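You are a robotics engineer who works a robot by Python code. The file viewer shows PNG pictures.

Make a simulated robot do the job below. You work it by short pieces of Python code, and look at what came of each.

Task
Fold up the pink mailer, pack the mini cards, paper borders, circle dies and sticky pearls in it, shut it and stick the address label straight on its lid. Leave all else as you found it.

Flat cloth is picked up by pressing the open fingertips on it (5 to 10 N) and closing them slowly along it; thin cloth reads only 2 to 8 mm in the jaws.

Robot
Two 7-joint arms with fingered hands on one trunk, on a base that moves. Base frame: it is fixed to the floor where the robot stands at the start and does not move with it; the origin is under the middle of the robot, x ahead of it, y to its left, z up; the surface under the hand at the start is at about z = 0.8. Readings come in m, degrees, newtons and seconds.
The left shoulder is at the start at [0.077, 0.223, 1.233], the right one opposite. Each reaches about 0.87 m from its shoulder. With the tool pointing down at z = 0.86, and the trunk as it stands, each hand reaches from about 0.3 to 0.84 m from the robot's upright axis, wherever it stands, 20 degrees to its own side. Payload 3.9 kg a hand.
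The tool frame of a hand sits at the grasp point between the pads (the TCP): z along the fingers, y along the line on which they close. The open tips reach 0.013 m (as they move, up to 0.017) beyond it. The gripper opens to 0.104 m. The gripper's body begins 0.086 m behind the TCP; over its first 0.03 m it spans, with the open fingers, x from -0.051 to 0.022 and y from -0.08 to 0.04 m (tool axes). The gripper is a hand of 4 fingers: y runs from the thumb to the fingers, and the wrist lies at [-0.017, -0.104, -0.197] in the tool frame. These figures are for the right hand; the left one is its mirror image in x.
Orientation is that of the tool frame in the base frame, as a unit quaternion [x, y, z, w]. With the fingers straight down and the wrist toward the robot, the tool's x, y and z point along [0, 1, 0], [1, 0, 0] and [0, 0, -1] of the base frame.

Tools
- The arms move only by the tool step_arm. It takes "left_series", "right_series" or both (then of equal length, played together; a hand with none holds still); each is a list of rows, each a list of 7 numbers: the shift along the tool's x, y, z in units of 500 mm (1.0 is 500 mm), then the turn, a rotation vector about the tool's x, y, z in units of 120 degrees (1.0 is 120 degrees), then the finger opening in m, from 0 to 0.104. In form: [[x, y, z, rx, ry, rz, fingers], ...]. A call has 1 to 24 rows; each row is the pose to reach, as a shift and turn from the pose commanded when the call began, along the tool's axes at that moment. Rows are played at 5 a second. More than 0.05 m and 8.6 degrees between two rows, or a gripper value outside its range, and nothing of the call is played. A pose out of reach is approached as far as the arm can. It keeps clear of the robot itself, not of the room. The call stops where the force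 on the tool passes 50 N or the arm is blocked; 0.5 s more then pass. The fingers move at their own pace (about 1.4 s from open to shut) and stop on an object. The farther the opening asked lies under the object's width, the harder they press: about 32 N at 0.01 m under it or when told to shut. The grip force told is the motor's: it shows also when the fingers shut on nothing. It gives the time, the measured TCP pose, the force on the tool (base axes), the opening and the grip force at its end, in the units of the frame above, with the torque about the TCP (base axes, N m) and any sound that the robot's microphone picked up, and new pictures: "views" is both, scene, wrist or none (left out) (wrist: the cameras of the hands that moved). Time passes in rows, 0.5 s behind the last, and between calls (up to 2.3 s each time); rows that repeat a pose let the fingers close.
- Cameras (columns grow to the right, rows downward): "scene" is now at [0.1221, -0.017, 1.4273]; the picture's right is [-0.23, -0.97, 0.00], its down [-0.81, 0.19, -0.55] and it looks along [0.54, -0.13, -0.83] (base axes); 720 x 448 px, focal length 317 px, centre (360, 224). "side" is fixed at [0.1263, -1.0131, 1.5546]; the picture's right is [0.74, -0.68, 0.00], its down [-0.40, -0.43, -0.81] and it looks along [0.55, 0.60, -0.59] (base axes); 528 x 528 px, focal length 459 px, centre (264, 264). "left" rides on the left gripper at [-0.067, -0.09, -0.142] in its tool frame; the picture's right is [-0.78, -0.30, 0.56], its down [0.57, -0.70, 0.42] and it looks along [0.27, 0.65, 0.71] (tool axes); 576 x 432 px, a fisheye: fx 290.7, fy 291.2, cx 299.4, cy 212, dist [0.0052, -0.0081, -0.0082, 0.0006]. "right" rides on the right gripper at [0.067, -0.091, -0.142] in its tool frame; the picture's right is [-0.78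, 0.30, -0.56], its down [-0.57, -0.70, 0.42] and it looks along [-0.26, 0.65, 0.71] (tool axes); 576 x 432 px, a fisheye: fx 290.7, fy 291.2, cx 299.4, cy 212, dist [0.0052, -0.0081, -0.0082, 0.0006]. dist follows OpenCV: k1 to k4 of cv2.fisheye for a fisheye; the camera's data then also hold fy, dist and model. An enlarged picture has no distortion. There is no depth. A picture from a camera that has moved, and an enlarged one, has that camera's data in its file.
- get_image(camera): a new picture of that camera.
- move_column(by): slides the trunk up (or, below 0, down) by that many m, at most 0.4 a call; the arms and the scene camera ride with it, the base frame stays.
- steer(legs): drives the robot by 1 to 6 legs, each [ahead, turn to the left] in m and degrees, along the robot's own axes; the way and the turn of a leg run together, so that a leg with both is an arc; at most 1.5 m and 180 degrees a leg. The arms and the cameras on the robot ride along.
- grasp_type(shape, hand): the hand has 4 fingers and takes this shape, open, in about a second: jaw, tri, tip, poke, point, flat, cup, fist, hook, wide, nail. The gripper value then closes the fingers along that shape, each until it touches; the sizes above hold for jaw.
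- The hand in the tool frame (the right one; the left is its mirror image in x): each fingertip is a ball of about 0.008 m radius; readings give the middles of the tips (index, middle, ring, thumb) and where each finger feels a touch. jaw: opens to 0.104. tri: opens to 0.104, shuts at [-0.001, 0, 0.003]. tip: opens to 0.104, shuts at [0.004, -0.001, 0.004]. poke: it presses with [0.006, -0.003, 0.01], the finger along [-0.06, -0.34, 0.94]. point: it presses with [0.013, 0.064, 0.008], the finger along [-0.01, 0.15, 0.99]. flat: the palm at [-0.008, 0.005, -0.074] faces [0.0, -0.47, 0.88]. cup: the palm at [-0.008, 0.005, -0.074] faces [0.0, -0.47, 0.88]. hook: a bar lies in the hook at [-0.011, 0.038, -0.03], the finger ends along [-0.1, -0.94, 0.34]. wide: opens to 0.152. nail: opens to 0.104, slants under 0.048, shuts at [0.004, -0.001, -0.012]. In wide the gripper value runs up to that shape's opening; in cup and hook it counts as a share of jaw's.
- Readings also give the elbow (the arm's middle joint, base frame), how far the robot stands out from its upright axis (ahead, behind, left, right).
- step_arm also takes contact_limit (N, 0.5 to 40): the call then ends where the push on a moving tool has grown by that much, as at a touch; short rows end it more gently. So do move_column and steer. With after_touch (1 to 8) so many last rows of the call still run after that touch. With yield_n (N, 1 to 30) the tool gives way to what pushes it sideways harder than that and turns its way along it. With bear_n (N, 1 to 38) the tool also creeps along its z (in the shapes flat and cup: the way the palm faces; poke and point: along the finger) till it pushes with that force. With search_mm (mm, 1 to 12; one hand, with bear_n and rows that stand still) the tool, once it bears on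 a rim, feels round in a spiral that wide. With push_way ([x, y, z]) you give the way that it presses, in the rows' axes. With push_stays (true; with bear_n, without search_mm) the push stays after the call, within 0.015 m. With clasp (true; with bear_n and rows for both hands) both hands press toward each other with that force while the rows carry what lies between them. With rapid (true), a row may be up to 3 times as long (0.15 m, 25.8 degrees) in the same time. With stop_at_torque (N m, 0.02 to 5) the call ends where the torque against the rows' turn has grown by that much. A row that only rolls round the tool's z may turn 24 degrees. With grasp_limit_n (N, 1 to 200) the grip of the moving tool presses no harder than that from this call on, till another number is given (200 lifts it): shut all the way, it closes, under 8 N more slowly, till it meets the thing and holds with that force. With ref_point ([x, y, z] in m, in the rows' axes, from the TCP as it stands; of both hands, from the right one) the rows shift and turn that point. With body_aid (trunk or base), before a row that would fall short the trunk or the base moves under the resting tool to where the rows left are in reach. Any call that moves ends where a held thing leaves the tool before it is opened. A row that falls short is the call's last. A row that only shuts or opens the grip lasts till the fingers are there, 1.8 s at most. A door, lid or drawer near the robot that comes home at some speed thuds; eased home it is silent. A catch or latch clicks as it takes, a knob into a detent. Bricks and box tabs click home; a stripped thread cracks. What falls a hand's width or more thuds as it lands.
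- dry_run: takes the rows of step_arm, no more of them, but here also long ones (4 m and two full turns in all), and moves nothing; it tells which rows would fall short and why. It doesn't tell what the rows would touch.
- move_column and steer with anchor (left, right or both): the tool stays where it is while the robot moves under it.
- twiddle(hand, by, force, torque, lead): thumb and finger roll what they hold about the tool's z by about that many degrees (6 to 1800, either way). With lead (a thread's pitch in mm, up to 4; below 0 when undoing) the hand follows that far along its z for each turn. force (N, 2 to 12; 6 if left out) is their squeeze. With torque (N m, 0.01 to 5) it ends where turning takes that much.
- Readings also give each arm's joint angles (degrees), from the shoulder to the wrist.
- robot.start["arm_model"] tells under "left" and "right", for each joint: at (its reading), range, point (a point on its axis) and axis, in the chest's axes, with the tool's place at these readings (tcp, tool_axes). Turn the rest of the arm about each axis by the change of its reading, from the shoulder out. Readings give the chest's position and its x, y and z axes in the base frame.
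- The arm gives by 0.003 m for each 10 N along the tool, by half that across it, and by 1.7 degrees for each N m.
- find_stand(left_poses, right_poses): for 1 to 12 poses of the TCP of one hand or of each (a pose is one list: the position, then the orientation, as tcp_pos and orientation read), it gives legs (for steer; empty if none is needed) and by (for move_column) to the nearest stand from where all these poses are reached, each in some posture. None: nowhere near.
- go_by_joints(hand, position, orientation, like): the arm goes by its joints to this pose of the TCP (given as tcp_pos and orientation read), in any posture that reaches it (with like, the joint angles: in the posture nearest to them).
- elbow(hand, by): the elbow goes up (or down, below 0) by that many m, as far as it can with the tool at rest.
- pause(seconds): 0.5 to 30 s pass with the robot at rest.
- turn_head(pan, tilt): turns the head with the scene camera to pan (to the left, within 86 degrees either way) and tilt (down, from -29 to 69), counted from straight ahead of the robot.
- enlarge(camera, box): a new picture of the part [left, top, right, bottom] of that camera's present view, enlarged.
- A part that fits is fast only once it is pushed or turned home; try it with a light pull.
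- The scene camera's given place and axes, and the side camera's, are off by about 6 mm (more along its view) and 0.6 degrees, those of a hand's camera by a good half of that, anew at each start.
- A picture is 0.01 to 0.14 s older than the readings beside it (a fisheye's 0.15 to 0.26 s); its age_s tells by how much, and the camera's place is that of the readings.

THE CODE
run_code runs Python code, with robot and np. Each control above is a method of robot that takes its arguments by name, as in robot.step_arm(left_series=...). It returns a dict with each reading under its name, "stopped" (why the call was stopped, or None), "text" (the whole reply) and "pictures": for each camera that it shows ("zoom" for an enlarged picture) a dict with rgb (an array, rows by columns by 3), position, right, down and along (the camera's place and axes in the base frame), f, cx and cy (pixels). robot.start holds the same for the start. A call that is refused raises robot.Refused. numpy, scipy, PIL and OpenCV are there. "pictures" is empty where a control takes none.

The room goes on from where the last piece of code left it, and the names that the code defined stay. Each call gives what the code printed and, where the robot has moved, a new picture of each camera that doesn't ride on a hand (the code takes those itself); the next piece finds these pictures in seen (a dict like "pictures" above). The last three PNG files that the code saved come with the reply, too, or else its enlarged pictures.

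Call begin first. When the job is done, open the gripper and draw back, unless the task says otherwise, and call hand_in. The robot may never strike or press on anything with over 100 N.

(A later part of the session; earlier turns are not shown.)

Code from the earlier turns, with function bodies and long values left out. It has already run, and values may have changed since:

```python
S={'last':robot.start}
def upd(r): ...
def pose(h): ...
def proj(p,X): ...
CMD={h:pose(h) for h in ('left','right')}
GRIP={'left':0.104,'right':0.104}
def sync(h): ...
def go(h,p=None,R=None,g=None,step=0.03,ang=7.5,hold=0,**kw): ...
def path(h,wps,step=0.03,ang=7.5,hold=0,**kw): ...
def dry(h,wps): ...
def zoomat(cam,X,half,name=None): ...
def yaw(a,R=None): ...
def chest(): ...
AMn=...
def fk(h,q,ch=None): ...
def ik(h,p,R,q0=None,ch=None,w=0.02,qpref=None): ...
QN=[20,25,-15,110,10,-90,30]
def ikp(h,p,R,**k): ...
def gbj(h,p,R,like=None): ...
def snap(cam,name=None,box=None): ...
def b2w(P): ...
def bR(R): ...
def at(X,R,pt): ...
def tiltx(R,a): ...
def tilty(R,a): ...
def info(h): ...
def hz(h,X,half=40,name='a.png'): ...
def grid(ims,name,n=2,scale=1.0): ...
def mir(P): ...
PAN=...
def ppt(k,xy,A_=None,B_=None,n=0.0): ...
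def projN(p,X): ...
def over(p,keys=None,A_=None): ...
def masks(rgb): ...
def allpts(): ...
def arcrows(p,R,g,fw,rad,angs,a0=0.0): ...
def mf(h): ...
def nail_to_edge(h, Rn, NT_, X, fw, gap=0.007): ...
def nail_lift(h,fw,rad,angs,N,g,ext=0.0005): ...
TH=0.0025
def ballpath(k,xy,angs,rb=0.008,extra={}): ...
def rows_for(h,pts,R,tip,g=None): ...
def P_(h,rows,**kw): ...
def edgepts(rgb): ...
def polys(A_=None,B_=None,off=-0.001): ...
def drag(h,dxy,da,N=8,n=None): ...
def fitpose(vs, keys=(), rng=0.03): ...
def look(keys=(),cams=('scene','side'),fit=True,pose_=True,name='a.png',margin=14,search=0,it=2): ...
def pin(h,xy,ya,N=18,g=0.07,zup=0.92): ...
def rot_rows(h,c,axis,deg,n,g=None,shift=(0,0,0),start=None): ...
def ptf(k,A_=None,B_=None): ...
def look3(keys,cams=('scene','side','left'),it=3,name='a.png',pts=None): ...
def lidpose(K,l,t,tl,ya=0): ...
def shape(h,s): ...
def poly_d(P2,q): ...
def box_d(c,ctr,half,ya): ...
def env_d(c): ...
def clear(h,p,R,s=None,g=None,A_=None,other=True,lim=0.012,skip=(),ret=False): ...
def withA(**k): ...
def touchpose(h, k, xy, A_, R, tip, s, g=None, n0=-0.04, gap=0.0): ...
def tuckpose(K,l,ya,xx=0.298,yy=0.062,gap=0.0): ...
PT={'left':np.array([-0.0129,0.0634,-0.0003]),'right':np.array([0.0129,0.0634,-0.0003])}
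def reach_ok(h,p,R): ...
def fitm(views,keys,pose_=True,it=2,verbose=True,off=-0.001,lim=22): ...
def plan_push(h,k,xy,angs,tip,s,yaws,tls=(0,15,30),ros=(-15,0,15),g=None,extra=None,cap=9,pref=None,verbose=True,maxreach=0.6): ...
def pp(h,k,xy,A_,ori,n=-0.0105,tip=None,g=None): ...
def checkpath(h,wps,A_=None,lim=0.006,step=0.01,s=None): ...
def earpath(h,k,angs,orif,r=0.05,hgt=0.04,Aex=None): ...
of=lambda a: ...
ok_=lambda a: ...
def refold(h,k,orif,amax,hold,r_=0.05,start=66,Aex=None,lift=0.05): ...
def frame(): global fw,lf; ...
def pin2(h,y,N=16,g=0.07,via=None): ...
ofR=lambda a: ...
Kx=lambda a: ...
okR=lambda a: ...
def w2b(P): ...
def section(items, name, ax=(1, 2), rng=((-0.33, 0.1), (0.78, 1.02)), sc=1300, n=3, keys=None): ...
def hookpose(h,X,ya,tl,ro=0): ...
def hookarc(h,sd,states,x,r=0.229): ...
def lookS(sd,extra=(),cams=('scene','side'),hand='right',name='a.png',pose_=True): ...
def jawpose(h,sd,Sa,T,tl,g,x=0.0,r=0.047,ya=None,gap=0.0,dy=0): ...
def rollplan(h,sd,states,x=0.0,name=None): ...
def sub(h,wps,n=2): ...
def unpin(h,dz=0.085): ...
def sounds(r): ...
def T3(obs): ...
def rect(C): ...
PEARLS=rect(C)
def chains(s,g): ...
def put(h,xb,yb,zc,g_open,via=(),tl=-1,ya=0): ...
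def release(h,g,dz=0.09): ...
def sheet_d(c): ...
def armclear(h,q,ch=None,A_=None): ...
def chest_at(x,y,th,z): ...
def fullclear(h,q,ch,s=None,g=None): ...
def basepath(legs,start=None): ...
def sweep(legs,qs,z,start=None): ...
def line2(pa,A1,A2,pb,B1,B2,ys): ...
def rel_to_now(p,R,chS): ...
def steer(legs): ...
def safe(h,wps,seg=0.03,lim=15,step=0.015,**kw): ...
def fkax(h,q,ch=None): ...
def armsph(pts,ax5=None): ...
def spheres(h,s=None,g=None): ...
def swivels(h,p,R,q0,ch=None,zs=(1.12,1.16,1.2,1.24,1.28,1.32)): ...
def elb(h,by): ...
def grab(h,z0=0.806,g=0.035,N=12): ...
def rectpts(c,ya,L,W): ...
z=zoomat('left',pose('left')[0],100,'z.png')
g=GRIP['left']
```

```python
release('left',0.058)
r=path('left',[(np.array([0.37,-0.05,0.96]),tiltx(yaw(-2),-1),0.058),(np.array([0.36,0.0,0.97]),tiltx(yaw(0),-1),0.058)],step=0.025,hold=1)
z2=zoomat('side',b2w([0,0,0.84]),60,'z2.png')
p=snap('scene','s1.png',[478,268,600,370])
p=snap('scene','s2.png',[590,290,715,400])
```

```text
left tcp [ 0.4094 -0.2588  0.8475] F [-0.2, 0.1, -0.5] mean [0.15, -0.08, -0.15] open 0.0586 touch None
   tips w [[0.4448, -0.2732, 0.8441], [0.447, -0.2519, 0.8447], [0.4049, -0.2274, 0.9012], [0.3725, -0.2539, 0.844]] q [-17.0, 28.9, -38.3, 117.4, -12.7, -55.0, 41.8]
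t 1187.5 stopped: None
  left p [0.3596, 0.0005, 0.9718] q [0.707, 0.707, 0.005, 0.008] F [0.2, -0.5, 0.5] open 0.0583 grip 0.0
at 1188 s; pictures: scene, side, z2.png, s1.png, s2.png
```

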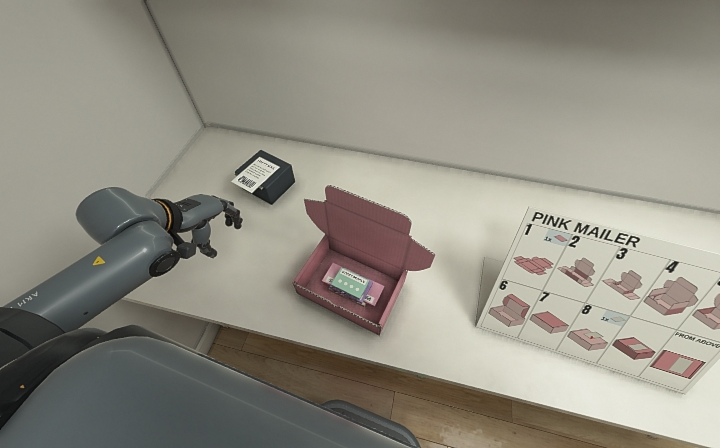

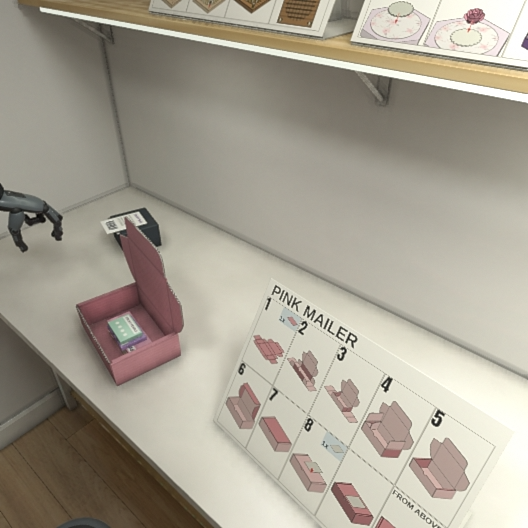

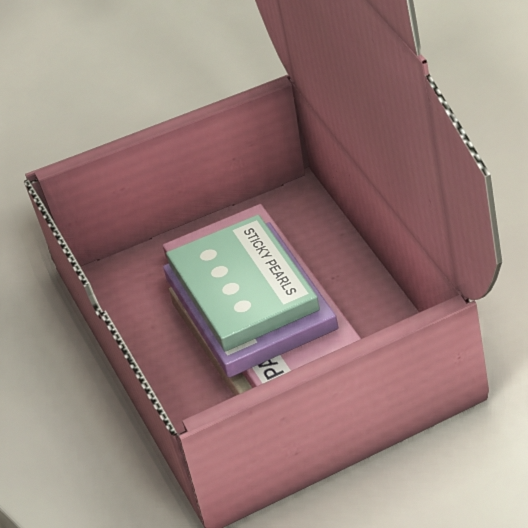

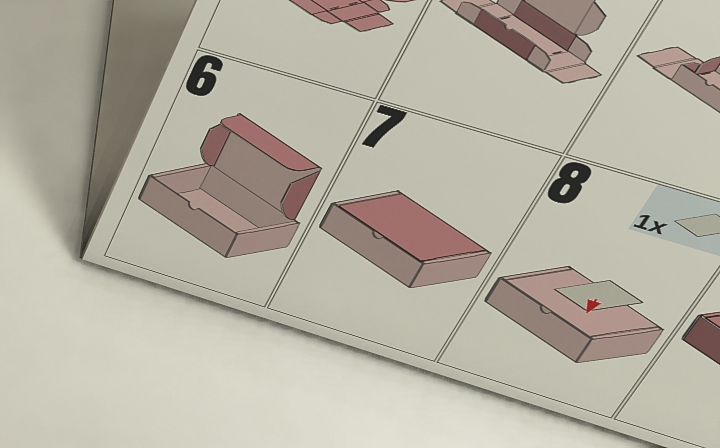

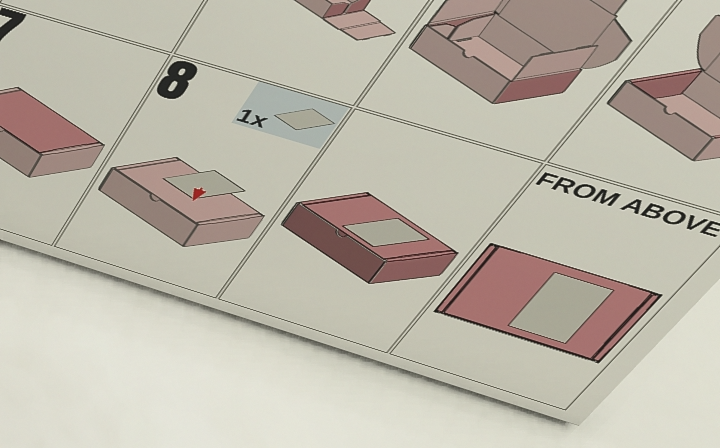

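```python
r=upd(robot.move_column(by=0.08)); sync('left'); sync('right')
r=shape('left','jaw'); sync('left')
r=upd(robot.turn_head(pan=15,tilt=56))
vs=look3(['F','K','lid','tuck','dL','dR'],cams=('scene','side'))
print(S['last']['chest position'])
frame()
def H2(h,y,g,dz=0.0,tl=0,A_=None):
    R=tiltx(bR(yaw(-8 if h=='left' else 7)),tl)
    X=ppt('lid',(0.2755-0.008,y),A_,n=-0.001)+[0,0,dz]
    return (at(X,R,np.array([0,0,0.0035])),R,g)
for g in (0.03,0.0):
  for tl in (0,-10):
    w=H2('left',-0.03,g,tl=tl); print(g,tl,w[0],clear('left',w[0],w[1],'jaw',g,other=False,lim=0.02))
c,rr,nm=spheres('left','jaw',0.0)
for a,b,n in zip(c,rr,nm): print(n,a.round(3),round(b,3),end=' | ')
```

```text
left jaw 0.0975 [[-0.0115, 0.0578, 0.0029], [0.011, 0.0588, 0.0043], [0.0333, 0.0504, 0.0021], [-0.0002, -0.0597, 0.0009]]
fit med 0.83 mm o [ 0.4128 -0.2601] a -6.9 {'F': 89.0, 'K': 91.0, 'lid': -0.6, 'tuck': 2.2, 'dL': 0.0, 'dR': 2.8}
fit med 0.83 mm o [ 0.4128 -0.2601] a -6.9 {'F': 89.0, 'K': 91.0, 'lid': -0.6, 'tuck': 2.2, 'dL': 0.0, 'dR': 2.9}
[0.0001, -0.4017, 1.406]
0.03 0 [ 0.4791 -0.2984  1.0025] {'lid': (11.1, 'itip'), 'tuck': (12.9, 'itip')}
0.03 -10 [ 0.4786 -0.2982  1.0024] {'lid': (10.9, 'itip'), 'tuck': (9.5, 'palm')}
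0.0 0 [ 0.4791 -0.2984  1.0025] {'lid': (-3.5, 'itip'), 'tuck': (-0.0, 'i2')}
0.0 -10 [ 0.4786 -0.2982  1.0024] {'lid': (-3.6, 'itip'), 'tuck': (-1.4, 'i2')}
i0 [-0.012  0.029 -0.081] 0.009 | i0 [-0.012  0.028 -0.073] 0.009 | i0 [-0.011  0.027 -0.065] 0.009 | i0 [-0.011  0.026 -0.058] 0.009 | i0 [-0.011  0.025 -0.05 ] 0.009 | i0 [-0.01   0.024 -0.042] 0.009 | i1 [-0.01   0.023 -0.034] 0.009 | i1 [-0.01   0.022 -0.03 ] 0.009 | i1 [-0.009  0.02  -0.026] 0.009 | i1 [-0.009  0.019 -0.022] 0.009 | i1 [-0.009  0.018 -0.018] 0.009 | i1 [-0.008  0.016 -0.014] 0.009 | i2 [-0.008  0.015 -0.01 ] 0.009 | i2 [-0.008  0.012 -0.005] 0.008 | i2 [-0.007  0.01  -0.001] 0.008 | itip [-0.007  0.007  0.004] 0.008 | m0 [ 0.011  0.03  -0.082] 0.009 | m0 [ 0.011  0.031 -0.073] 0.009 | m0 [ 0.011  0.032 -0.064] 0.009 | m0 [ 0.011  0.032 -0.056] 0.009 | m0 [ 0.011  0.033 -0.047] 0.009 | m0 [ 0.011  0.034 -0.038] 0.009 | m1 [ 0.011  0.035 -0.029] 0.009 | m1 [ 0.011  0.033 -0.025] 0.009 | m1 [ 0.011  0.03  -0.021] 0.009 | m1 [ 0.011  0.028 -0.016] 0.009 | m1 [ 0.011  0.026 -0.012] 0.009 | m1 [ 0.011  0.023 -0.008] 0.009 | m2 [ 0.011  0.021 -0.004] 0.009 | m2 [ 0.011  0.016 -0.001] 0.008 | m2 [0.011 0.012 0.001] 0.008 | mtip [0.011 0.007 0.004] 0.008 | r0 [ 0.034  0.029 -0.079] 0.009 | r0 [ 0.034  0.028 -0.072] 0.009 | r0 [ 0.033  0.027 -0.065] 0.009 | r0 [ 0.033  0.026 -0.058] 0.009 | r0 [ 0.033  0.025 -0.051] 0.009 | r0 [ 0.032  0.024 -0.044] 0.009 | r1 [ 0.032  0.023 -0.037] 0.009 | r1 [ 0.032  0.022 -0.033] 0.009 | r1 [ 0.032  0.02  -0.029] 0.009 | r1 [ 0.032  0.019 -0.025] 0.009 | r1 [ 0.031  0.018 -0.021] 0.009 | r1 [ 0.031  0.016 -0.017] 0.009 | r2 [ 0.031  0.015 -0.013] 0.009 | r2 [ 0.031  0.012 -0.009] 0.008 | r2 [ 0.03   0.01  -0.004] 0.008 | rtip [0.03  0.007 0.   ] 0.008 | t0 [-0.    -0.029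 -0.098] 0.014 | t0 [-0.   -0.03 -0.09] 0.014 | t0 [-0.001 -0.03  -0.081] 0.014 | t0 [-0.002 -0.03  -0.073] 0.014 | t0 [-0.002 -0.031 -0.065] 0.014 | t0 [-0.002 -0.032 -0.056] 0.014 | t1 [-0.003 -0.032 -0.048] 0.01 | t1 [-0.003 -0.029 -0.043] 0.01 | t1 [-0.002 -0.027 -0.038] 0.01 | t1 [-0.002 -0.024 -0.032] 0.01 | t1 [-0.002 -0.021 -0.027] 0.01 | t1 [-0.001 -0.019 -0.022] 0.01 | t2 [-0.001 -0.016 -0.017] 0.01 | t2 [-0.001 -0.013 -0.011] 0.008 | t2 [-0.    -0.011 -0.004] 0.008 | ttip [-0.    -0.008  0.002] 0.008 | palm [ 0.033 -0.048 -0.122] 0.017 | palm [ 0.012 -0.048 -0.122] 0.017 | palm [-0.008 -0.048 -0.122] 0.017 | palm [ 0.033 -0.034 -0.115] 0.016 | palm [ 0.012 -0.034 -0.115] 0.016 | palm [-0.008 -0.034 -0.115] 0.016 | palm [ 0.033 -0.021 -0.107] 0.016 | palm [ 0.012 -0.021 -0.107] 0.016 | palm [-0.008 -0.021 -0.107] 0.016 | palm [ 0.033 -0.007 -0.1  ] 0.015 | palm [ 0.012 -0.007 -0.1  ] 0.015 | palm [-0.008 -0.007 -0.1  ] 0.015 | palm [ 0.033  0.006 -0.092] 0.015 | palm [ 0.012  0.006 -0.092] 0.015 | palm [-0.008  0.006 -0.092] 0.015 | palm [ 0.033  0.02  -0.085] 0.014 | palm [ 0.012  0.02  -0.085] 0.014 | palm [-0.008  0.02  -0.085] 0.014 | wrist [ 0.017 -0.068 -0.149] 0.04 | wrist [ 0.017 -0.078 -0.163] 0.042 | wrist [ 0.017 -0.089 -0.177] 0.044 | wrist [ 0.017 -0.1   -0.191] 0.046 | wrist [ 0.017 -0.11  -0.205] 0.048 | cam [-0.069 -0.095 -0.147] 0.018 | wristH [ 0.017 -0.104 -0.197] 0.052 |
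at 1192 s; pictures: scene, side, a.png
```

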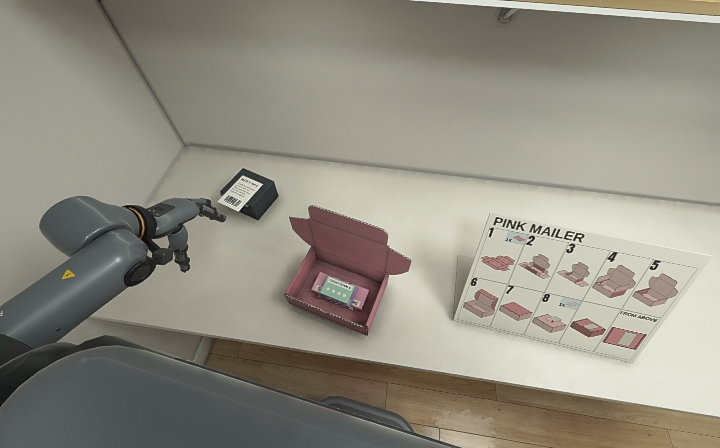

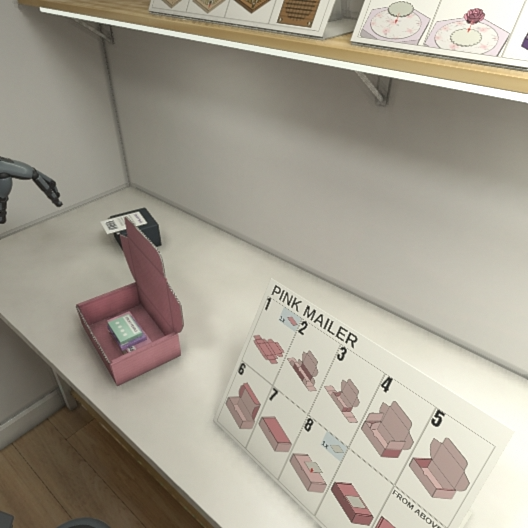

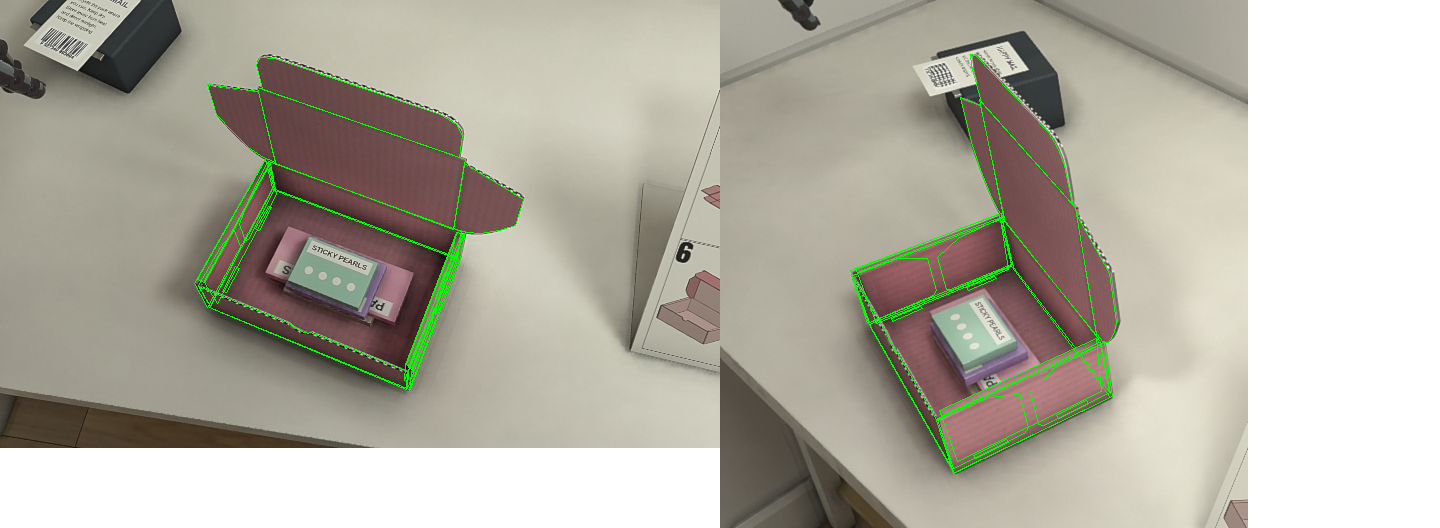

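```python
_c=CMD['left']; _g=GRIP['left']
wH=H2('left',-0.025,0.0)
CMD['left']=(wH[0],wH[1]); GRIP['left']=0.003
qH=ikp('left',wH[0],wH[1],q0=QN)
try:
    W=plan_push('right','dR',(0.222,-0.139),[-12,0,20,40,60,80,100,120,126],PT['right'],'point',yaws=(0,15,30,45,60,75,90),tls=(-30,-15,0,15),ros=(-30,-15,0,15,30),g=0.1,cap=12)
finally:
    CMD['left']=_c; GRIP['left']=_g
q=QN
for w in W:
    q=ikp('right',w[0],w[1],q0=q); print('   ',{k:v for k,v in fullclear('right',q,chest(),'point',0.1).items() if v[0]<80})
c,rr,nm=spheres('right','point',0.1)
for a,b,n in zip(c,rr,nm):
    if 'tip' in n or n in('i0','i1','i2'): print(n,a.round(3),round(b,3),end=' | ')
```

```text
left q [  3.  32. -40. 119.   5. -68.  36.] err 0.000 0.0 margin 25 elbow [ 0.108 -0.043  1.152] wrist [ 0.383 -0.25   1.199]
-12 (90, 0, 0) reach 0.49 {'dR': (-1.1, 'i1')}
0 (90, 0, 0) reach 0.49 {'dR': (-1.0, 'i2')}
20 (90, -15, 0) reach 0.50 {'dR': (-0.3, 'itip')}
40 (90, -15, 0) reach 0.49 {'dR': (-0.5, 'itip')}
60 (90, -15, 0) reach 0.48 {'dR': (-0.6, 'itip')}
80 (90, -15, 0) reach 0.47 {'dR': (-0.7, 'itip')}
100 (90, -15, 0) reach 0.47 {'dR': (-0.6, 'itip')}
120 (90, -15, 0) reach 0.48 {'dR': (-0.5, 'itip')}
126 (90, -15, 0) reach 0.48 {'dR': (-0.5, 'itip')}
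right q [ 21.  35. -41. 100.  64. -64. -43.] err 0.000 0.0 margin 44 elbow [ 0.199 -0.766  1.184] wrist [ 0.494 -0.576  1.15 ]
    {'sheet': (28, 'plate'), 'lid': (9, 'i2')}
right q [ 25.  42. -48. 103.  69. -57. -40.] err 0.000 0.0 margin 41 elbow [ 0.21  -0.791  1.209] wrist [ 0.485 -0.578  1.15 ]
    {'sheet': (32, 'plate'), 'lid': (1, 'i2')}
right q [ 16.  41. -40. 100.  84. -51. -59.] err 0.000 0.0 margin 44 elbow [ 0.17  -0.794  1.19 ] wrist [ 0.464 -0.622  1.1  ]
    {'sheet': (26, 'plate'), 'lid': (-8, 'i1')}
right q [ 14.  41. -40. 103.  82. -50. -58.] err 0.000 0.0 margin 41 elbow [ 0.16  -0.796  1.188] wrist [ 0.451 -0.616  1.1  ]
    {'sheet': (37, 'plate'), 'lid': (7, 'i1'), 'box': (78, 'itip')}
right q [ 13.  41. -42. 105.  79. -48. -55.] err 0.000 0.0 margin 39 elbow [ 0.157 -0.798  1.188] wrist [ 0.44  -0.606  1.099]
    {'sheet': (44, 'plate'), 'lid': (4, 'm1'), 'box': (76, 'itip')}
right q [ 13.  41. -44. 106.  77. -47. -53.] err 0.000 0.0 margin 38 elbow [ 0.158 -0.796  1.187] wrist [ 0.433 -0.593  1.099]
    {'sheet': (48, 'plate'), 'lid': (-3, 'r1'), 'box': (74, 'itip')}
right q [ 15.  40. -46. 106.  75. -45. -50.] err 0.000 0.0 margin 38 elbow [ 0.163 -0.79   1.185] wrist [ 0.431 -0.578  1.099]
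    {'sheet': (47, 'plate'), 'lid': (-8, 'r1'), 'box': (74, 'itip')}
right q [ 16.  39. -48. 105.  73. -45. -48.] err 0.000 0.0 margin 39 elbow [ 0.172 -0.783  1.183] wrist [ 0.434 -0.563  1.099]
    {'sheet': (42, 'plate'), 'lid': (-8, 'r1'), 'box': (75, 'itip')}
right q [ 17.  38. -49. 105.  73. -44. -48.] err 0.000 0.0 margin 39 elbow [ 0.175 -0.78   1.182] wrist [ 0.436 -0.559  1.099]
    {'sheet': (40, 'plate'), 'lid': (-6, 'r1'), 'box': (76, 'itip')}
i0 [ 0.012  0.029 -0.081] 0.009 | i0 [ 0.012  0.033 -0.074] 0.009 | i0 [ 0.012  0.038 -0.068] 0.009 | i0 [ 0.012  0.042 -0.062] 0.009 | i0 [ 0.012  0.046 -0.055] 0.009 | i0 [ 0.012  0.051 -0.049] 0.009 | i1 [ 0.012  0.055 -0.042] 0.009 | i1 [ 0.012  0.057 -0.038] 0.009 | i1 [ 0.012  0.058 -0.034] 0.009 | i1 [ 0.012  0.06  -0.03 ] 0.009 | i1 [ 0.013  0.062 -0.025] 0.009 | i1 [ 0.013  0.063 -0.021] 0.009 | i2 [ 0.013  0.065 -0.017] 0.009 | i2 [ 0.013  0.065 -0.011] 0.008 | i2 [ 0.013  0.064 -0.006] 0.008 | itip [0.013 0.064 0.   ] 0.008 | mtip [-0.011 -0.004 -0.046] 0.008 | rtip [-0.03  -0.007 -0.052] 0.008 | ttip [ 0.019  0.03  -0.026] 0.008 |
at 1192 s; pictures: none, as the robot has not moved
```

```python
def evalpush(h,k,xy,angs,oris,other,s='point',g=0.1,tip=None,q0=None,verbose=False,extra=None):
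    out=[]; q=QN if q0 is None else q0; m={}
    for a,ori in zip(angs,oris):
        A_=withA(**{k:a})
        if extra: A_.update(extra(a))
        p,R,_=pp(h,k,xy,A_,ori,tip=tip,g=g)
        c,r,nm=spheres(h,s,g); Rk,t=ptf(k,A_); l=(p+R.apply(c)-t)@Rk
        d=np.hypot(poly_d(np.array(PAN[k][3]),l[:,:2]),l[:,2]+TH/2)-TH/2-r
        D=clear(h,p,R,s,g,A_=A_,other=other,lim=0.2,skip=(k,))
        E={'box':min([v for kk,v in D.items() if kk in PAN],default=(200,'')),'hand':D.get('hand',(200,'')),'sheetH':D.get('sheet',(200,''))}
        nt=np.array([not(n.endswith('tip') and n[0]=='i') and n!='i2' for n in nm]); E['self']=(round(d[nt].min()*1000,1),np.array(nm)[nt][d[nt].argmin()])
        q,e,_,pts=ik(h,p,R,q0=q); Da=armclear(h,q,chest(),A_); E['sheetA']=Da.get('sheet',(200,'')); E['ik']=(-round(e*1000,1),'')
        E['margin']=(round(np.min(np.minimum(q-AMn[h]['rng'][:,0],AMn[h]['rng'][:,1]-q))),'')
        if verbose: print(a,ori,q.round(),E)
        for kk,v in E.items():
            if kk not in m or v[0]<m[kk][0]: m[kk]=(v[0],str(v[1]),a)
    return m
GRIP['left']=0.003
angs=[-12,0,45,90,124]
for ori in [(90,-15,0),(75,-10,0),(60,-10,0),(60,0,0),(60,-10,10),(60,-10,-10),(45,-10,10),(45,-10,-10),(75,-10,-10),(75,-10,10),(90,-15,10),(90,-15,-10)]:
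    print(ori,evalpush('right','dR',(0.232,-0.141),angs,[ori]*5,(wH[0],wH[1])))
GRIP['left']=_g
```

```text
(90, -15, 0) {'box': (16.5, 'r1', 124), 'hand': (55.1, 'i2', 124), 'sheetH': (30.2, 'palm', -12), 'self': (np.float64(-1.9), 'i1', -12), 'sheetA': (11, 'plate', -12), 'ik': (np.float64(-0.0), '', -12), 'margin': (35, '', 90)}
(75, -10, 0) {'box': (26.2, 'r1', 124), 'hand': (53.9, 'i2', 124), 'sheetH': (58.1, 'rtip', -12), 'self': (np.float64(-2.5), 'i1', -12), 'sheetA': (61, 'plate', -12), 'ik': (np.float64(-0.0), '', -12), 'margin': (26, '', 90)}
(60, -10, 0) {'box': (34.0, 'i2', 124), 'hand': (54.0, 'i2', 124), 'sheetH': (66.8, 'r2', -12), 'self': (np.float64(-3.3), 'i1', -12), 'sheetA': (107, 'plate', -12), 'ik': (np.float64(-0.0), '', -12), 'margin': (26, '', 45)}
(60, 0, 0) {'box': (32.5, 'i2', 124), 'hand': (51.2, 'i2', 124), 'sheetH': (72.0, 'r2', -12), 'self': (np.float64(-1.0), 'i1', 124), 'sheetA': (108, 'plate', -12), 'ik': (np.float64(-0.0), '', -12), 'margin': (22, '', 45)}
(60, -10, 10) {'box': (31.5, 'i2', 124), 'hand': (54.0, 'i2', 124), 'sheetH': (60.6, 'r2', -12), 'self': (np.float64(-0.5), 'i1', -12), 'sheetA': (77, 'plate', -12), 'ik': (np.float64(-0.0), '', -12), 'margin': (26, '', 45)}
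(60, -10, -10) {'box': (32.9, 'i2', -12), 'hand': (54.1, 'i2', 124), 'sheetH': (74.4, 'r2', -12), 'self': (np.float64(-6.3), 'i1', -12), 'sheetA': (140, 'plate', -12), 'ik': (np.float64(-0.0), '', -12), 'margin': (25, '', 45)}
(45, -10, 10) {'box': (32.2, 'i2', 124), 'hand': (54.7, 'i2', 124), 'sheetH': (73.5, 'r2', -12), 'self': (np.float64(-1.9), 'i1', -12), 'sheetA': (124, 'plate', -12), 'ik': (np.float64(-0.0), '', -12), 'margin': (26, '', 45)}
(45, -10, -10) {'box': (32.2, 'i2', -12), 'hand': (53.3, 'i2', 124), 'sheetH': (89.8, 'r2', -12), 'self': (np.float64(-6.9), 'i1', -12), 'sheetA': (181, 'fore1.0', -12), 'ik': (np.float64(-0.0), '', -12), 'margin': (25, '', 45)}
(75, -10, -10) {'box': (28.3, 'r1', 124), 'hand': (54.7, 'i2', 124), 'sheetH': (64.5, 'r2', -12), 'self': (np.float64(-5.7), 'i1', -12), 'sheetA': (92, 'plate', -12), 'ik': (np.float64(-0.0), '', -12), 'margin': (25, '', 45)}
(75, -10, 10) {'box': (24.9, 'r1', 124), 'hand': (53.3, 'i2', 124), 'sheetH': (40.5, 'palm', -12), 'self': (np.float64(0.8), 'i1', -12), 'sheetA': (31, 'plate', -12), 'ik': (np.float64(-0.0), '', -12), 'margin': (31, '', 90)}
(90, -15, 10) {'box': (15.0, 'r1', 124), 'hand': (53.8, 'i2', 124), 'sheetH': (8.3, 'palm', -12), 'self': (np.float64(1.3), 'i1', 124), 'sheetA': (-18, 'plate', -12), 'ik': (np.float64(-0.0), '', -12), 'margin': (43, '', 90)}
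(90, -15, -10) {'box': (18.9, 'r1', 124), 'hand': (56.5, 'i2', 124), 'sheetH': (50.3, 'palm', -12), 'self': (np.float64(-5.5), 'i1', -12), 'sheetA': (40, 'plate', -12), 'ik': (np.float64(-0.0), '', -12), 'margin': (30, '', 90)}
at 1192 s; pictures: none, as the robot has not moved
```

```python
info('right'); print(S['last']['right_elbow'], S['last']['chest position'])
r=elb('right',-0.25)
```

```text
right tcp [ 0.1611 -0.8334  1.0099] F [0.4, -0.7, 0.0] mean None open 0.0705 touch None
   tips w [[0.2042, -0.8376, 1.0052], [0.1988, -0.8576, 1.0057], [0.1899, -0.8791, 1.0093], [0.1203, -0.8192, 1.0069]] q [53.5, 133.6, -145.2, 128.4, -78.7, -30.1, 166.1]
[-0.0188, -0.8627, 1.5383] [0.0001, -0.4017, 1.406]
elbow [-0.0188, -0.8627, 1.5383] [  54.  134. -145.  128.  -79.  -30.  166.] None {}
at 1194 s; pictures: scene, side
```

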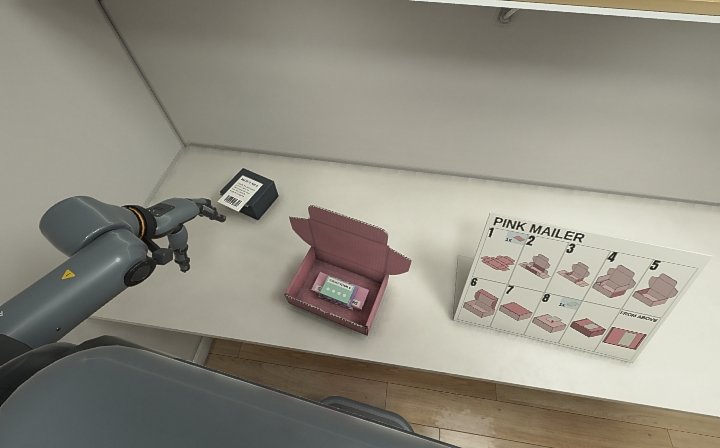

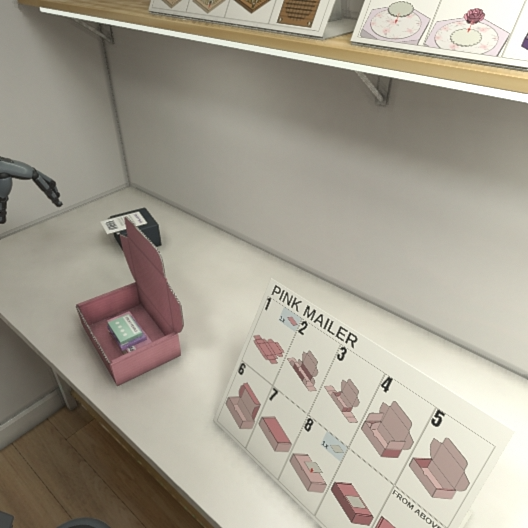

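```python
pT=np.array([0.24,-0.70,0.98]); RT=tiltx(yaw(10),-5)
qT=ikp('right',pT,RT,q0=QN)
q0=np.array(S['last']['right_joint angles'])
for t in np.linspace(0,1,9):
    q=q0+(qT-q0)*t; pp_,RR,pts=fk('right',q,chest()); print(round(t,2),pp_.round(2),pts[3].round(2),{k:v for k,v in fullclear('right',q,chest()).items() if v[0]<200})
```

```text
right q [-66.  22.  -5. 143.  23. -34. -12.] err 0.000 0.0 margin 0 elbow [-0.201 -0.686  1.287] wrist [ 0.124 -0.738  1.167]
0.0 [ 0.16 -0.83  1.01] [-0.02 -0.86  1.54] {}
0.12 [ 0.18 -0.79  0.98] [ 0.04 -0.89  1.51] {'table': (194, 'itip')}
0.25 [ 0.2  -0.71  0.95] [ 0.08 -0.91  1.46] {'table': (154, 'mtip')}
0.38 [ 0.2  -0.61  0.94] [ 0.09 -0.91  1.39] {'sheet': (194, 'rtip'), 'table': (135, 'rtip')}
0.5 [ 0.22 -0.53  0.95] [ 0.06 -0.9   1.32] {'sheet': (188, 'rtip'), 'lid': (195, 'm1'), 'table': (140, 'rtip'), 'box': (166, 'itip')}
0.62 [ 0.25 -0.48  0.98] [-0.   -0.87  1.27] {'sheet': (186, 'rtip'), 'lid': (158, 'm1'), 'table': (163, 'rtip'), 'box': (142, 'itip')}
0.75 [ 0.28 -0.5   0.99] [-0.07 -0.82  1.24] {'sheet': (161, 'rtip'), 'lid': (138, 'm2'), 'table': (182, 'rtip'), 'box': (163, 'itip')}
0.88 [ 0.29 -0.58  0.99] [-0.15 -0.76  1.25] {'sheet': (153, 'rtip'), 'lid': (185, 'itip'), 'table': (180, 'mtip')}
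1.0 [ 0.24 -0.7   0.98] [-0.2  -0.69  1.29] {'sheet': (197, 'm2'), 'table': (174, 'mtip')}
at 1194 s; pictures: none, as the robot has not moved
```

```python
qs={h:S['last'][h+'_joint angles'] for h in ('left','right')}
legs=[[-0.2,-40],[0,40]]
sweep(legs,qs,1.406)
print(basepath(legs,None)[-1])
r=upd(robot.turn_head(pan=-86,tilt=45)); a=r['pictures']['scene']['rgb']
r=upd(robot.turn_head(pan=86,tilt=45)); b=r['pictures']['scene']['rgb']
r=upd(robot.turn_head(pan=0,tilt=58))
grid([a,b],'a.png')
```

```text
left {'lid': (41, 'm2', -24)}
right {}
(np.float64(-0.17954736227319923), np.float64(-0.3363205486209142), -0.20000000000000284)
at 1204 s; pictures: scene, side, a.png
```

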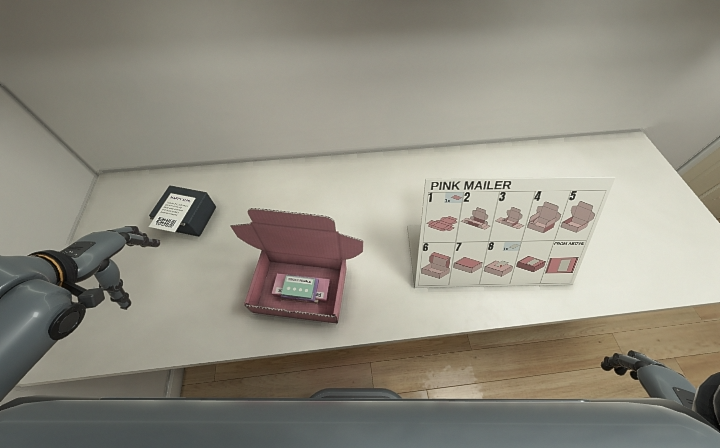

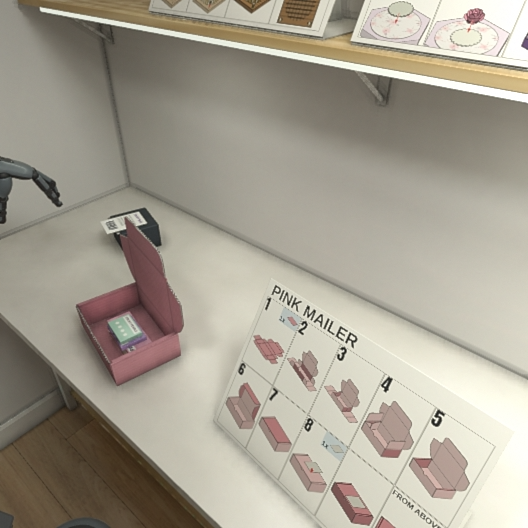

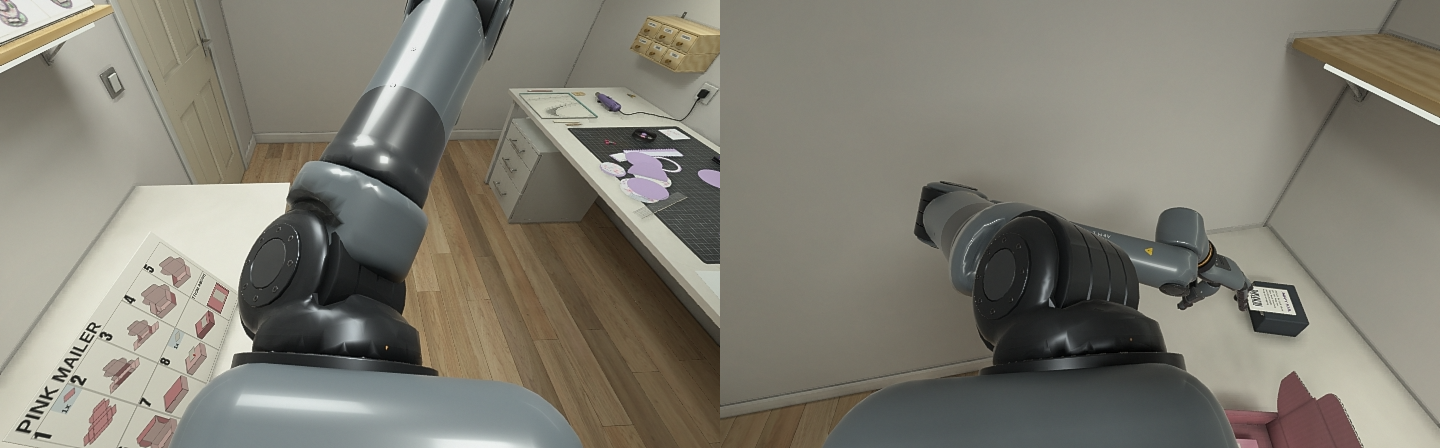

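```python
legs=[[-0.08,0],[-0.2,-40],[0,40]]
sweep(legs,qs,1.406)
r=steer(legs)
bx,by,bh=r['robot x, y, heading']
pT=np.array([bx+0.33,by-0.17,0.99]); RT=tiltx(yaw(40),-5)
qT=ikp('right',pT,RT,q0=QN)
r=gbj('right',pT,RT)
r=shape('right','point'); sync('right')
print(r['right_elbow'],r['right_joint angles'])
```

```text
left {}
right {}
None [-0.2643, -0.3367, 0.2] [-0.263, -0.3364, 1.4054] {}
right q [-19.  75. -43. 137.   1. -28.  41.] err 0.000 0.0 margin 7 elbow [-0.233 -0.832  1.315] wrist [-0.016 -0.598  1.177]
right q [-19.  75. -43. 137.   1. -28.  41.] err 0.000 0.0 margin 7 elbow [-0.233 -0.832  1.315] wrist [-0.016 -0.598  1.177]
t 1215.0 stopped: None
  right p [0.0654, -0.5066, 0.9897] q [0.424, 0.905, 0.038, 0.02] F [0.0, 0.9, 0.5] open 0.0705 grip 0.0
[-20.3, 74.6, -42.7, 137.7, 1.2, -28.7, 40.0] [-0.2333, -0.8289, 1.3123]
right point 0.0 [[0.0122, 0.0663, -0.0019], [-0.0103, -0.0076, -0.0511], [-0.0305, -0.0105, -0.0567], [0.0208, 0.033, -0.0266]]
[-0.2333, -0.8289, 1.3123] [-20.3, 74.6, -42.7, 137.7, 1.1, -28.7, 40.0]
at 1217 s; pictures: scene, side
```

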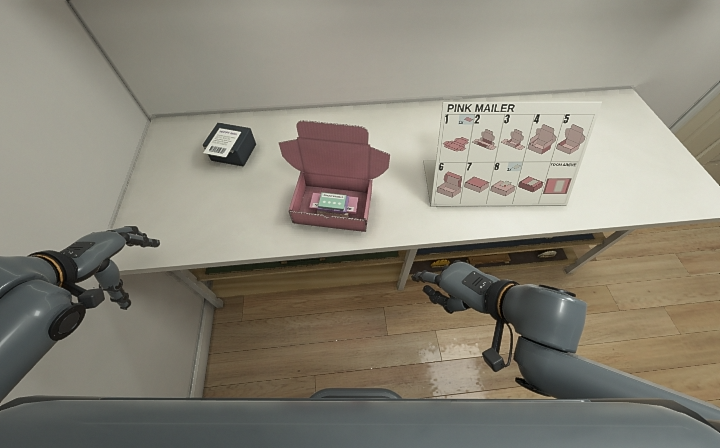

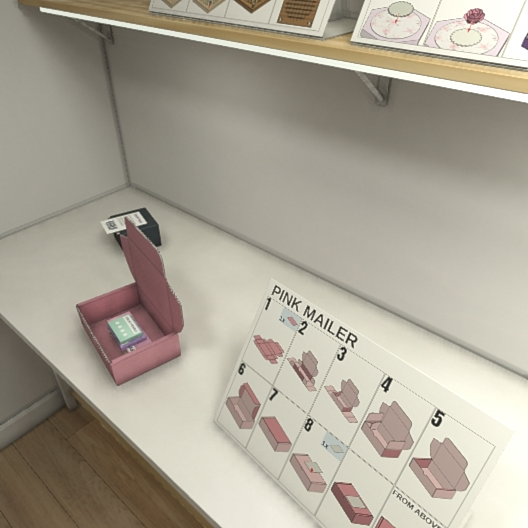

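```python
r=elb('right',-0.1)
qs={h:S['last'][h+'_joint angles'] for h in ('left','right')}
legs=[[0,36],[0.24,-36]]
sweep(legs,qs,1.406); print(basepath(legs,None)[-1])
```

```text
elbow [-0.3366, -0.7317, 1.2162] [-36.  40. -22. 140.  24. -47.  -9.] None {}
left {'lwall': (99, 'barrel', 24)}
right {'box': (117, 'itip', 3)}
(np.float64(-0.040012963444208266), np.float64(-0.2629581744656881), 0.20000000000000284)
at 1220 s; pictures: scene, side
```

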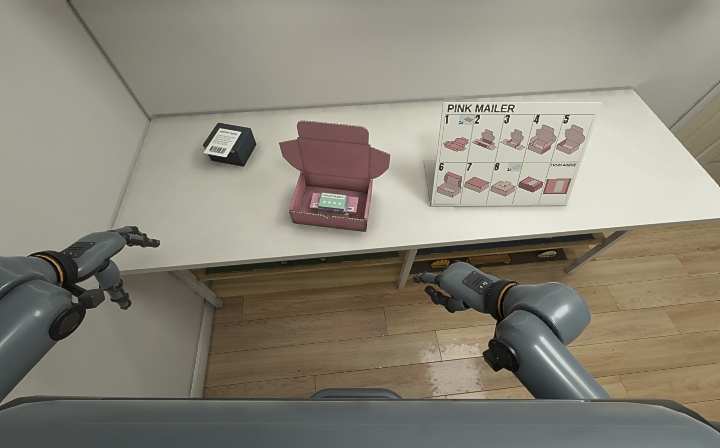

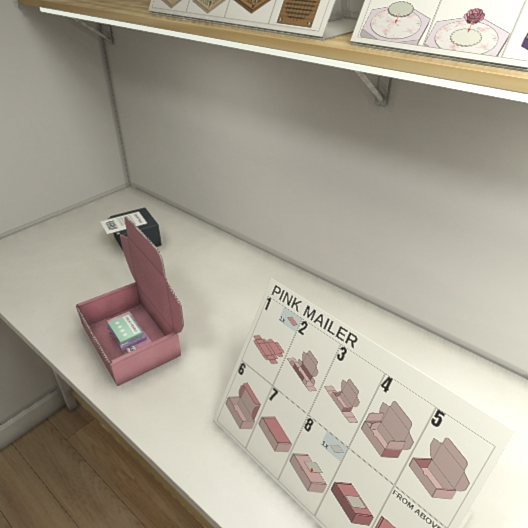

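```python
r=steer(legs)
vs=look3(['F','K','lid','tuck','dL','dR'],cams=('scene','side'),name=None)
frame()
wH=H2('left',-0.025,0.05)
up=(wH[0]+[0,0,0.095],wH[1],0.05)
wps=[(np.array([0.44,-0.02,1.11]),yaw(-5),0.05),up]
print(checkpath('left',wps,lim=0.04),dry('left',wps+[wH]))
q=S['last']['left_joint angles']
for w in wps+[wH]:
    q=ikp('left',w[0],w[1],q0=q); print(fullclear('left',q,chest()))
```

```text
None [-0.0409, -0.2608, 0.8] [-0.0425, -0.2605, 1.406] {}
fit med 0.84 mm o [ 0.4125 -0.2599] a -6.9 {'F': 89.2, 'K': 90.8, 'lid': -0.2, 'tuck': 1.7, 'dL': -0.2, 'dR': 2.7}
fit med 0.84 mm o [ 0.4125 -0.2599] a -6.9 {'F': 89.2, 'K': 90.8, 'lid': -0.2, 'tuck': 1.7, 'dL': -0.2, 'dR': 2.7}
{'tuck': (24.3, 'itip')} every row is in reach
left fingertips at the last pose, as now bent (base frame): [[0.536, -0.32, 0.997], [0.543, -0.298, 0.996], [0.549, -0.275, 0.999], [0.424, -0.278, 0.999]]
left q [  5.  68. -28. 135.  30. -66.  53.] err 0.000 0.0 margin 9 elbow [0.066 0.227 1.29 ] wrist [0.337 0.006 1.307]
{'sheet': (590, 'fore1.0'), 'shelf': (249, 'barrel'), 'lid': (140, 'itip'), 'lwall': (82, 'fore0.0'), 'table': (432, 'fore0.7')}
left q [ 55.  38. -75. 114.  27. -75.  76.] err 0.000 0.0 margin 30 elbow [0.275 0.083 1.292] wrist [ 0.383 -0.25   1.294]
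{'sheet': (375, 'barrel'), 'shelf': (227, 'barrel'), 'lid': (53, 'ttip'), 'lwall': (249, 'upper1.0'), 'table': (412, 'plate')}
left q [ 42.  31. -74. 102.  13. -68.  71.] err 0.000 0.0 margin 42 elbow [0.235 0.065 1.224] wrist [ 0.383 -0.25   1.199]
{'sheet': (332, 'barrel'), 'shelf': (268, 'barrel'), 'lid': (14, 'palm'), 'lwall': (263, 'upper1.0'), 'table': (189, 'mtip'), 'box': (132, 'itip')}
at 1229 s; pictures: scene, side, 1774_zoom.png, 1776_zoom.png
```

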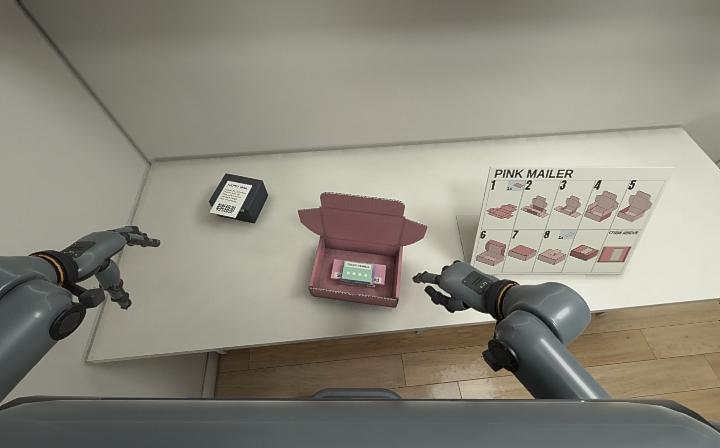

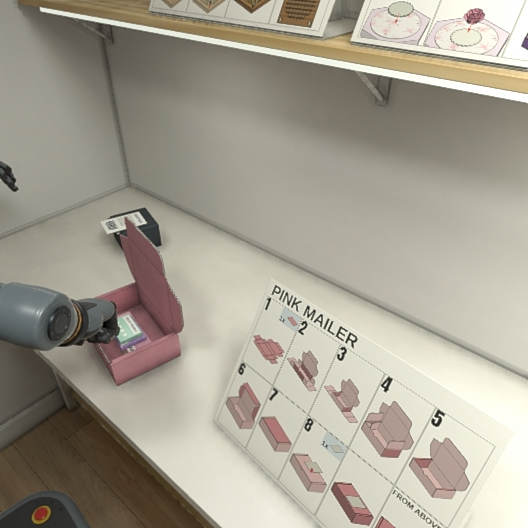

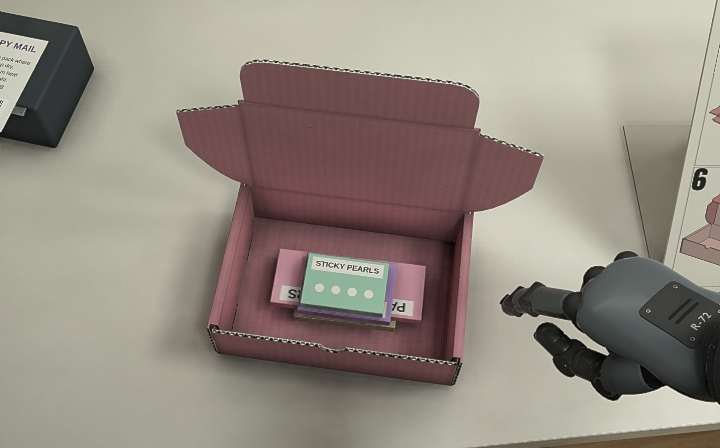

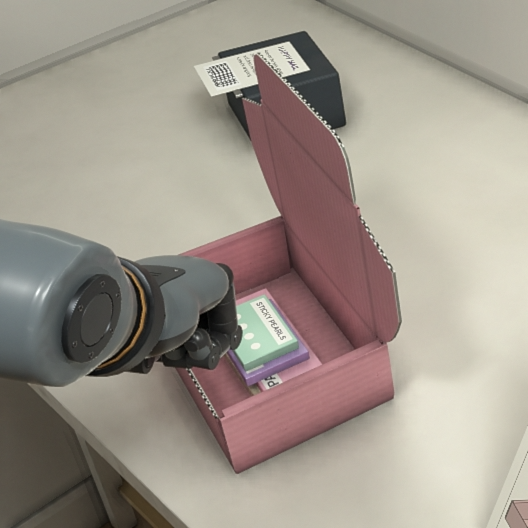

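```python
wps=[(np.array([0.40,-0.03,1.06]),yaw(-5),0.05),(np.array([0.47,-0.13,1.09]),wH[1],0.05),(wH[0]+[0,0,0.085],wH[1],0.05)]
print(checkpath('left',wps,lim=0.04))
ok=safe('left',wps,seg=0.08,step=0.02,lim=10)
if ok:
    r=go('left',wH[0],wH[1],0.05,step=0.008,contact_limit=3,hold=1); info('left')
    z=zoomat('side',wH[0],60,'z.png'); p=snap('left','l.png')
```

```text
{'tuck': (14.3, 'itip')}
[0.349 0.076 1.054] [-34.  52.  -2. 139.  24. -56.  31.] [-0.1   0.18  1.25] {}
[0.382 0.005 1.057] [-19.  49. -16. 138.  17. -66.  37.] [-0.03  0.17  1.22] {}
[ 0.421 -0.059  1.067] [ -3.  44. -27. 133.  16. -73.  38.] [0.03 0.16 1.19] {}
[ 0.463 -0.118  1.085] [ 10.  39. -33. 127.  18. -78.  37.] [0.1  0.13 1.18] {'lid': (44, 'itip')}
[ 0.476 -0.185  1.088] [ 19.  32. -42. 121.  14. -81.  41.] [0.14 0.09 1.17] {'lid': (15, 'itip')}
[ 0.48  -0.258  1.086] [ 26.  22. -48. 113.   8. -84.  46.] [0.18 0.04 1.17] {'lid': (25, 'itip')}
[ 0.482 -0.293  1.084] [ 28.  17. -51. 109.   6. -85.  48.] [0.19 0.01 1.17] {'lid': (24, 'ttip')}
t 1243.4 stopped: None
  left p [0.4836, -0.2937, 1.0012] q [0.793, 0.61, -0.001, -0.002] F [-0.7, 0.0, 0.0] open 0.0498 grip 0.0
left tcp [ 0.4836 -0.2937  1.0012] F [-0.7, 0.0, 0.0] mean None open 0.0498 touch None
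   tips w [[0.5128, -0.3117, 0.9974], [0.5188, -0.2916, 0.9971], [0.523, -0.2719, 0.9996], [0.4508, -0.286, 0.9985]] q [24.5, 17.6, -55.7, 99.2, 1.9, -72.0, 50.9]
at 1243 s; pictures: scene, side, z.png, l.png
```

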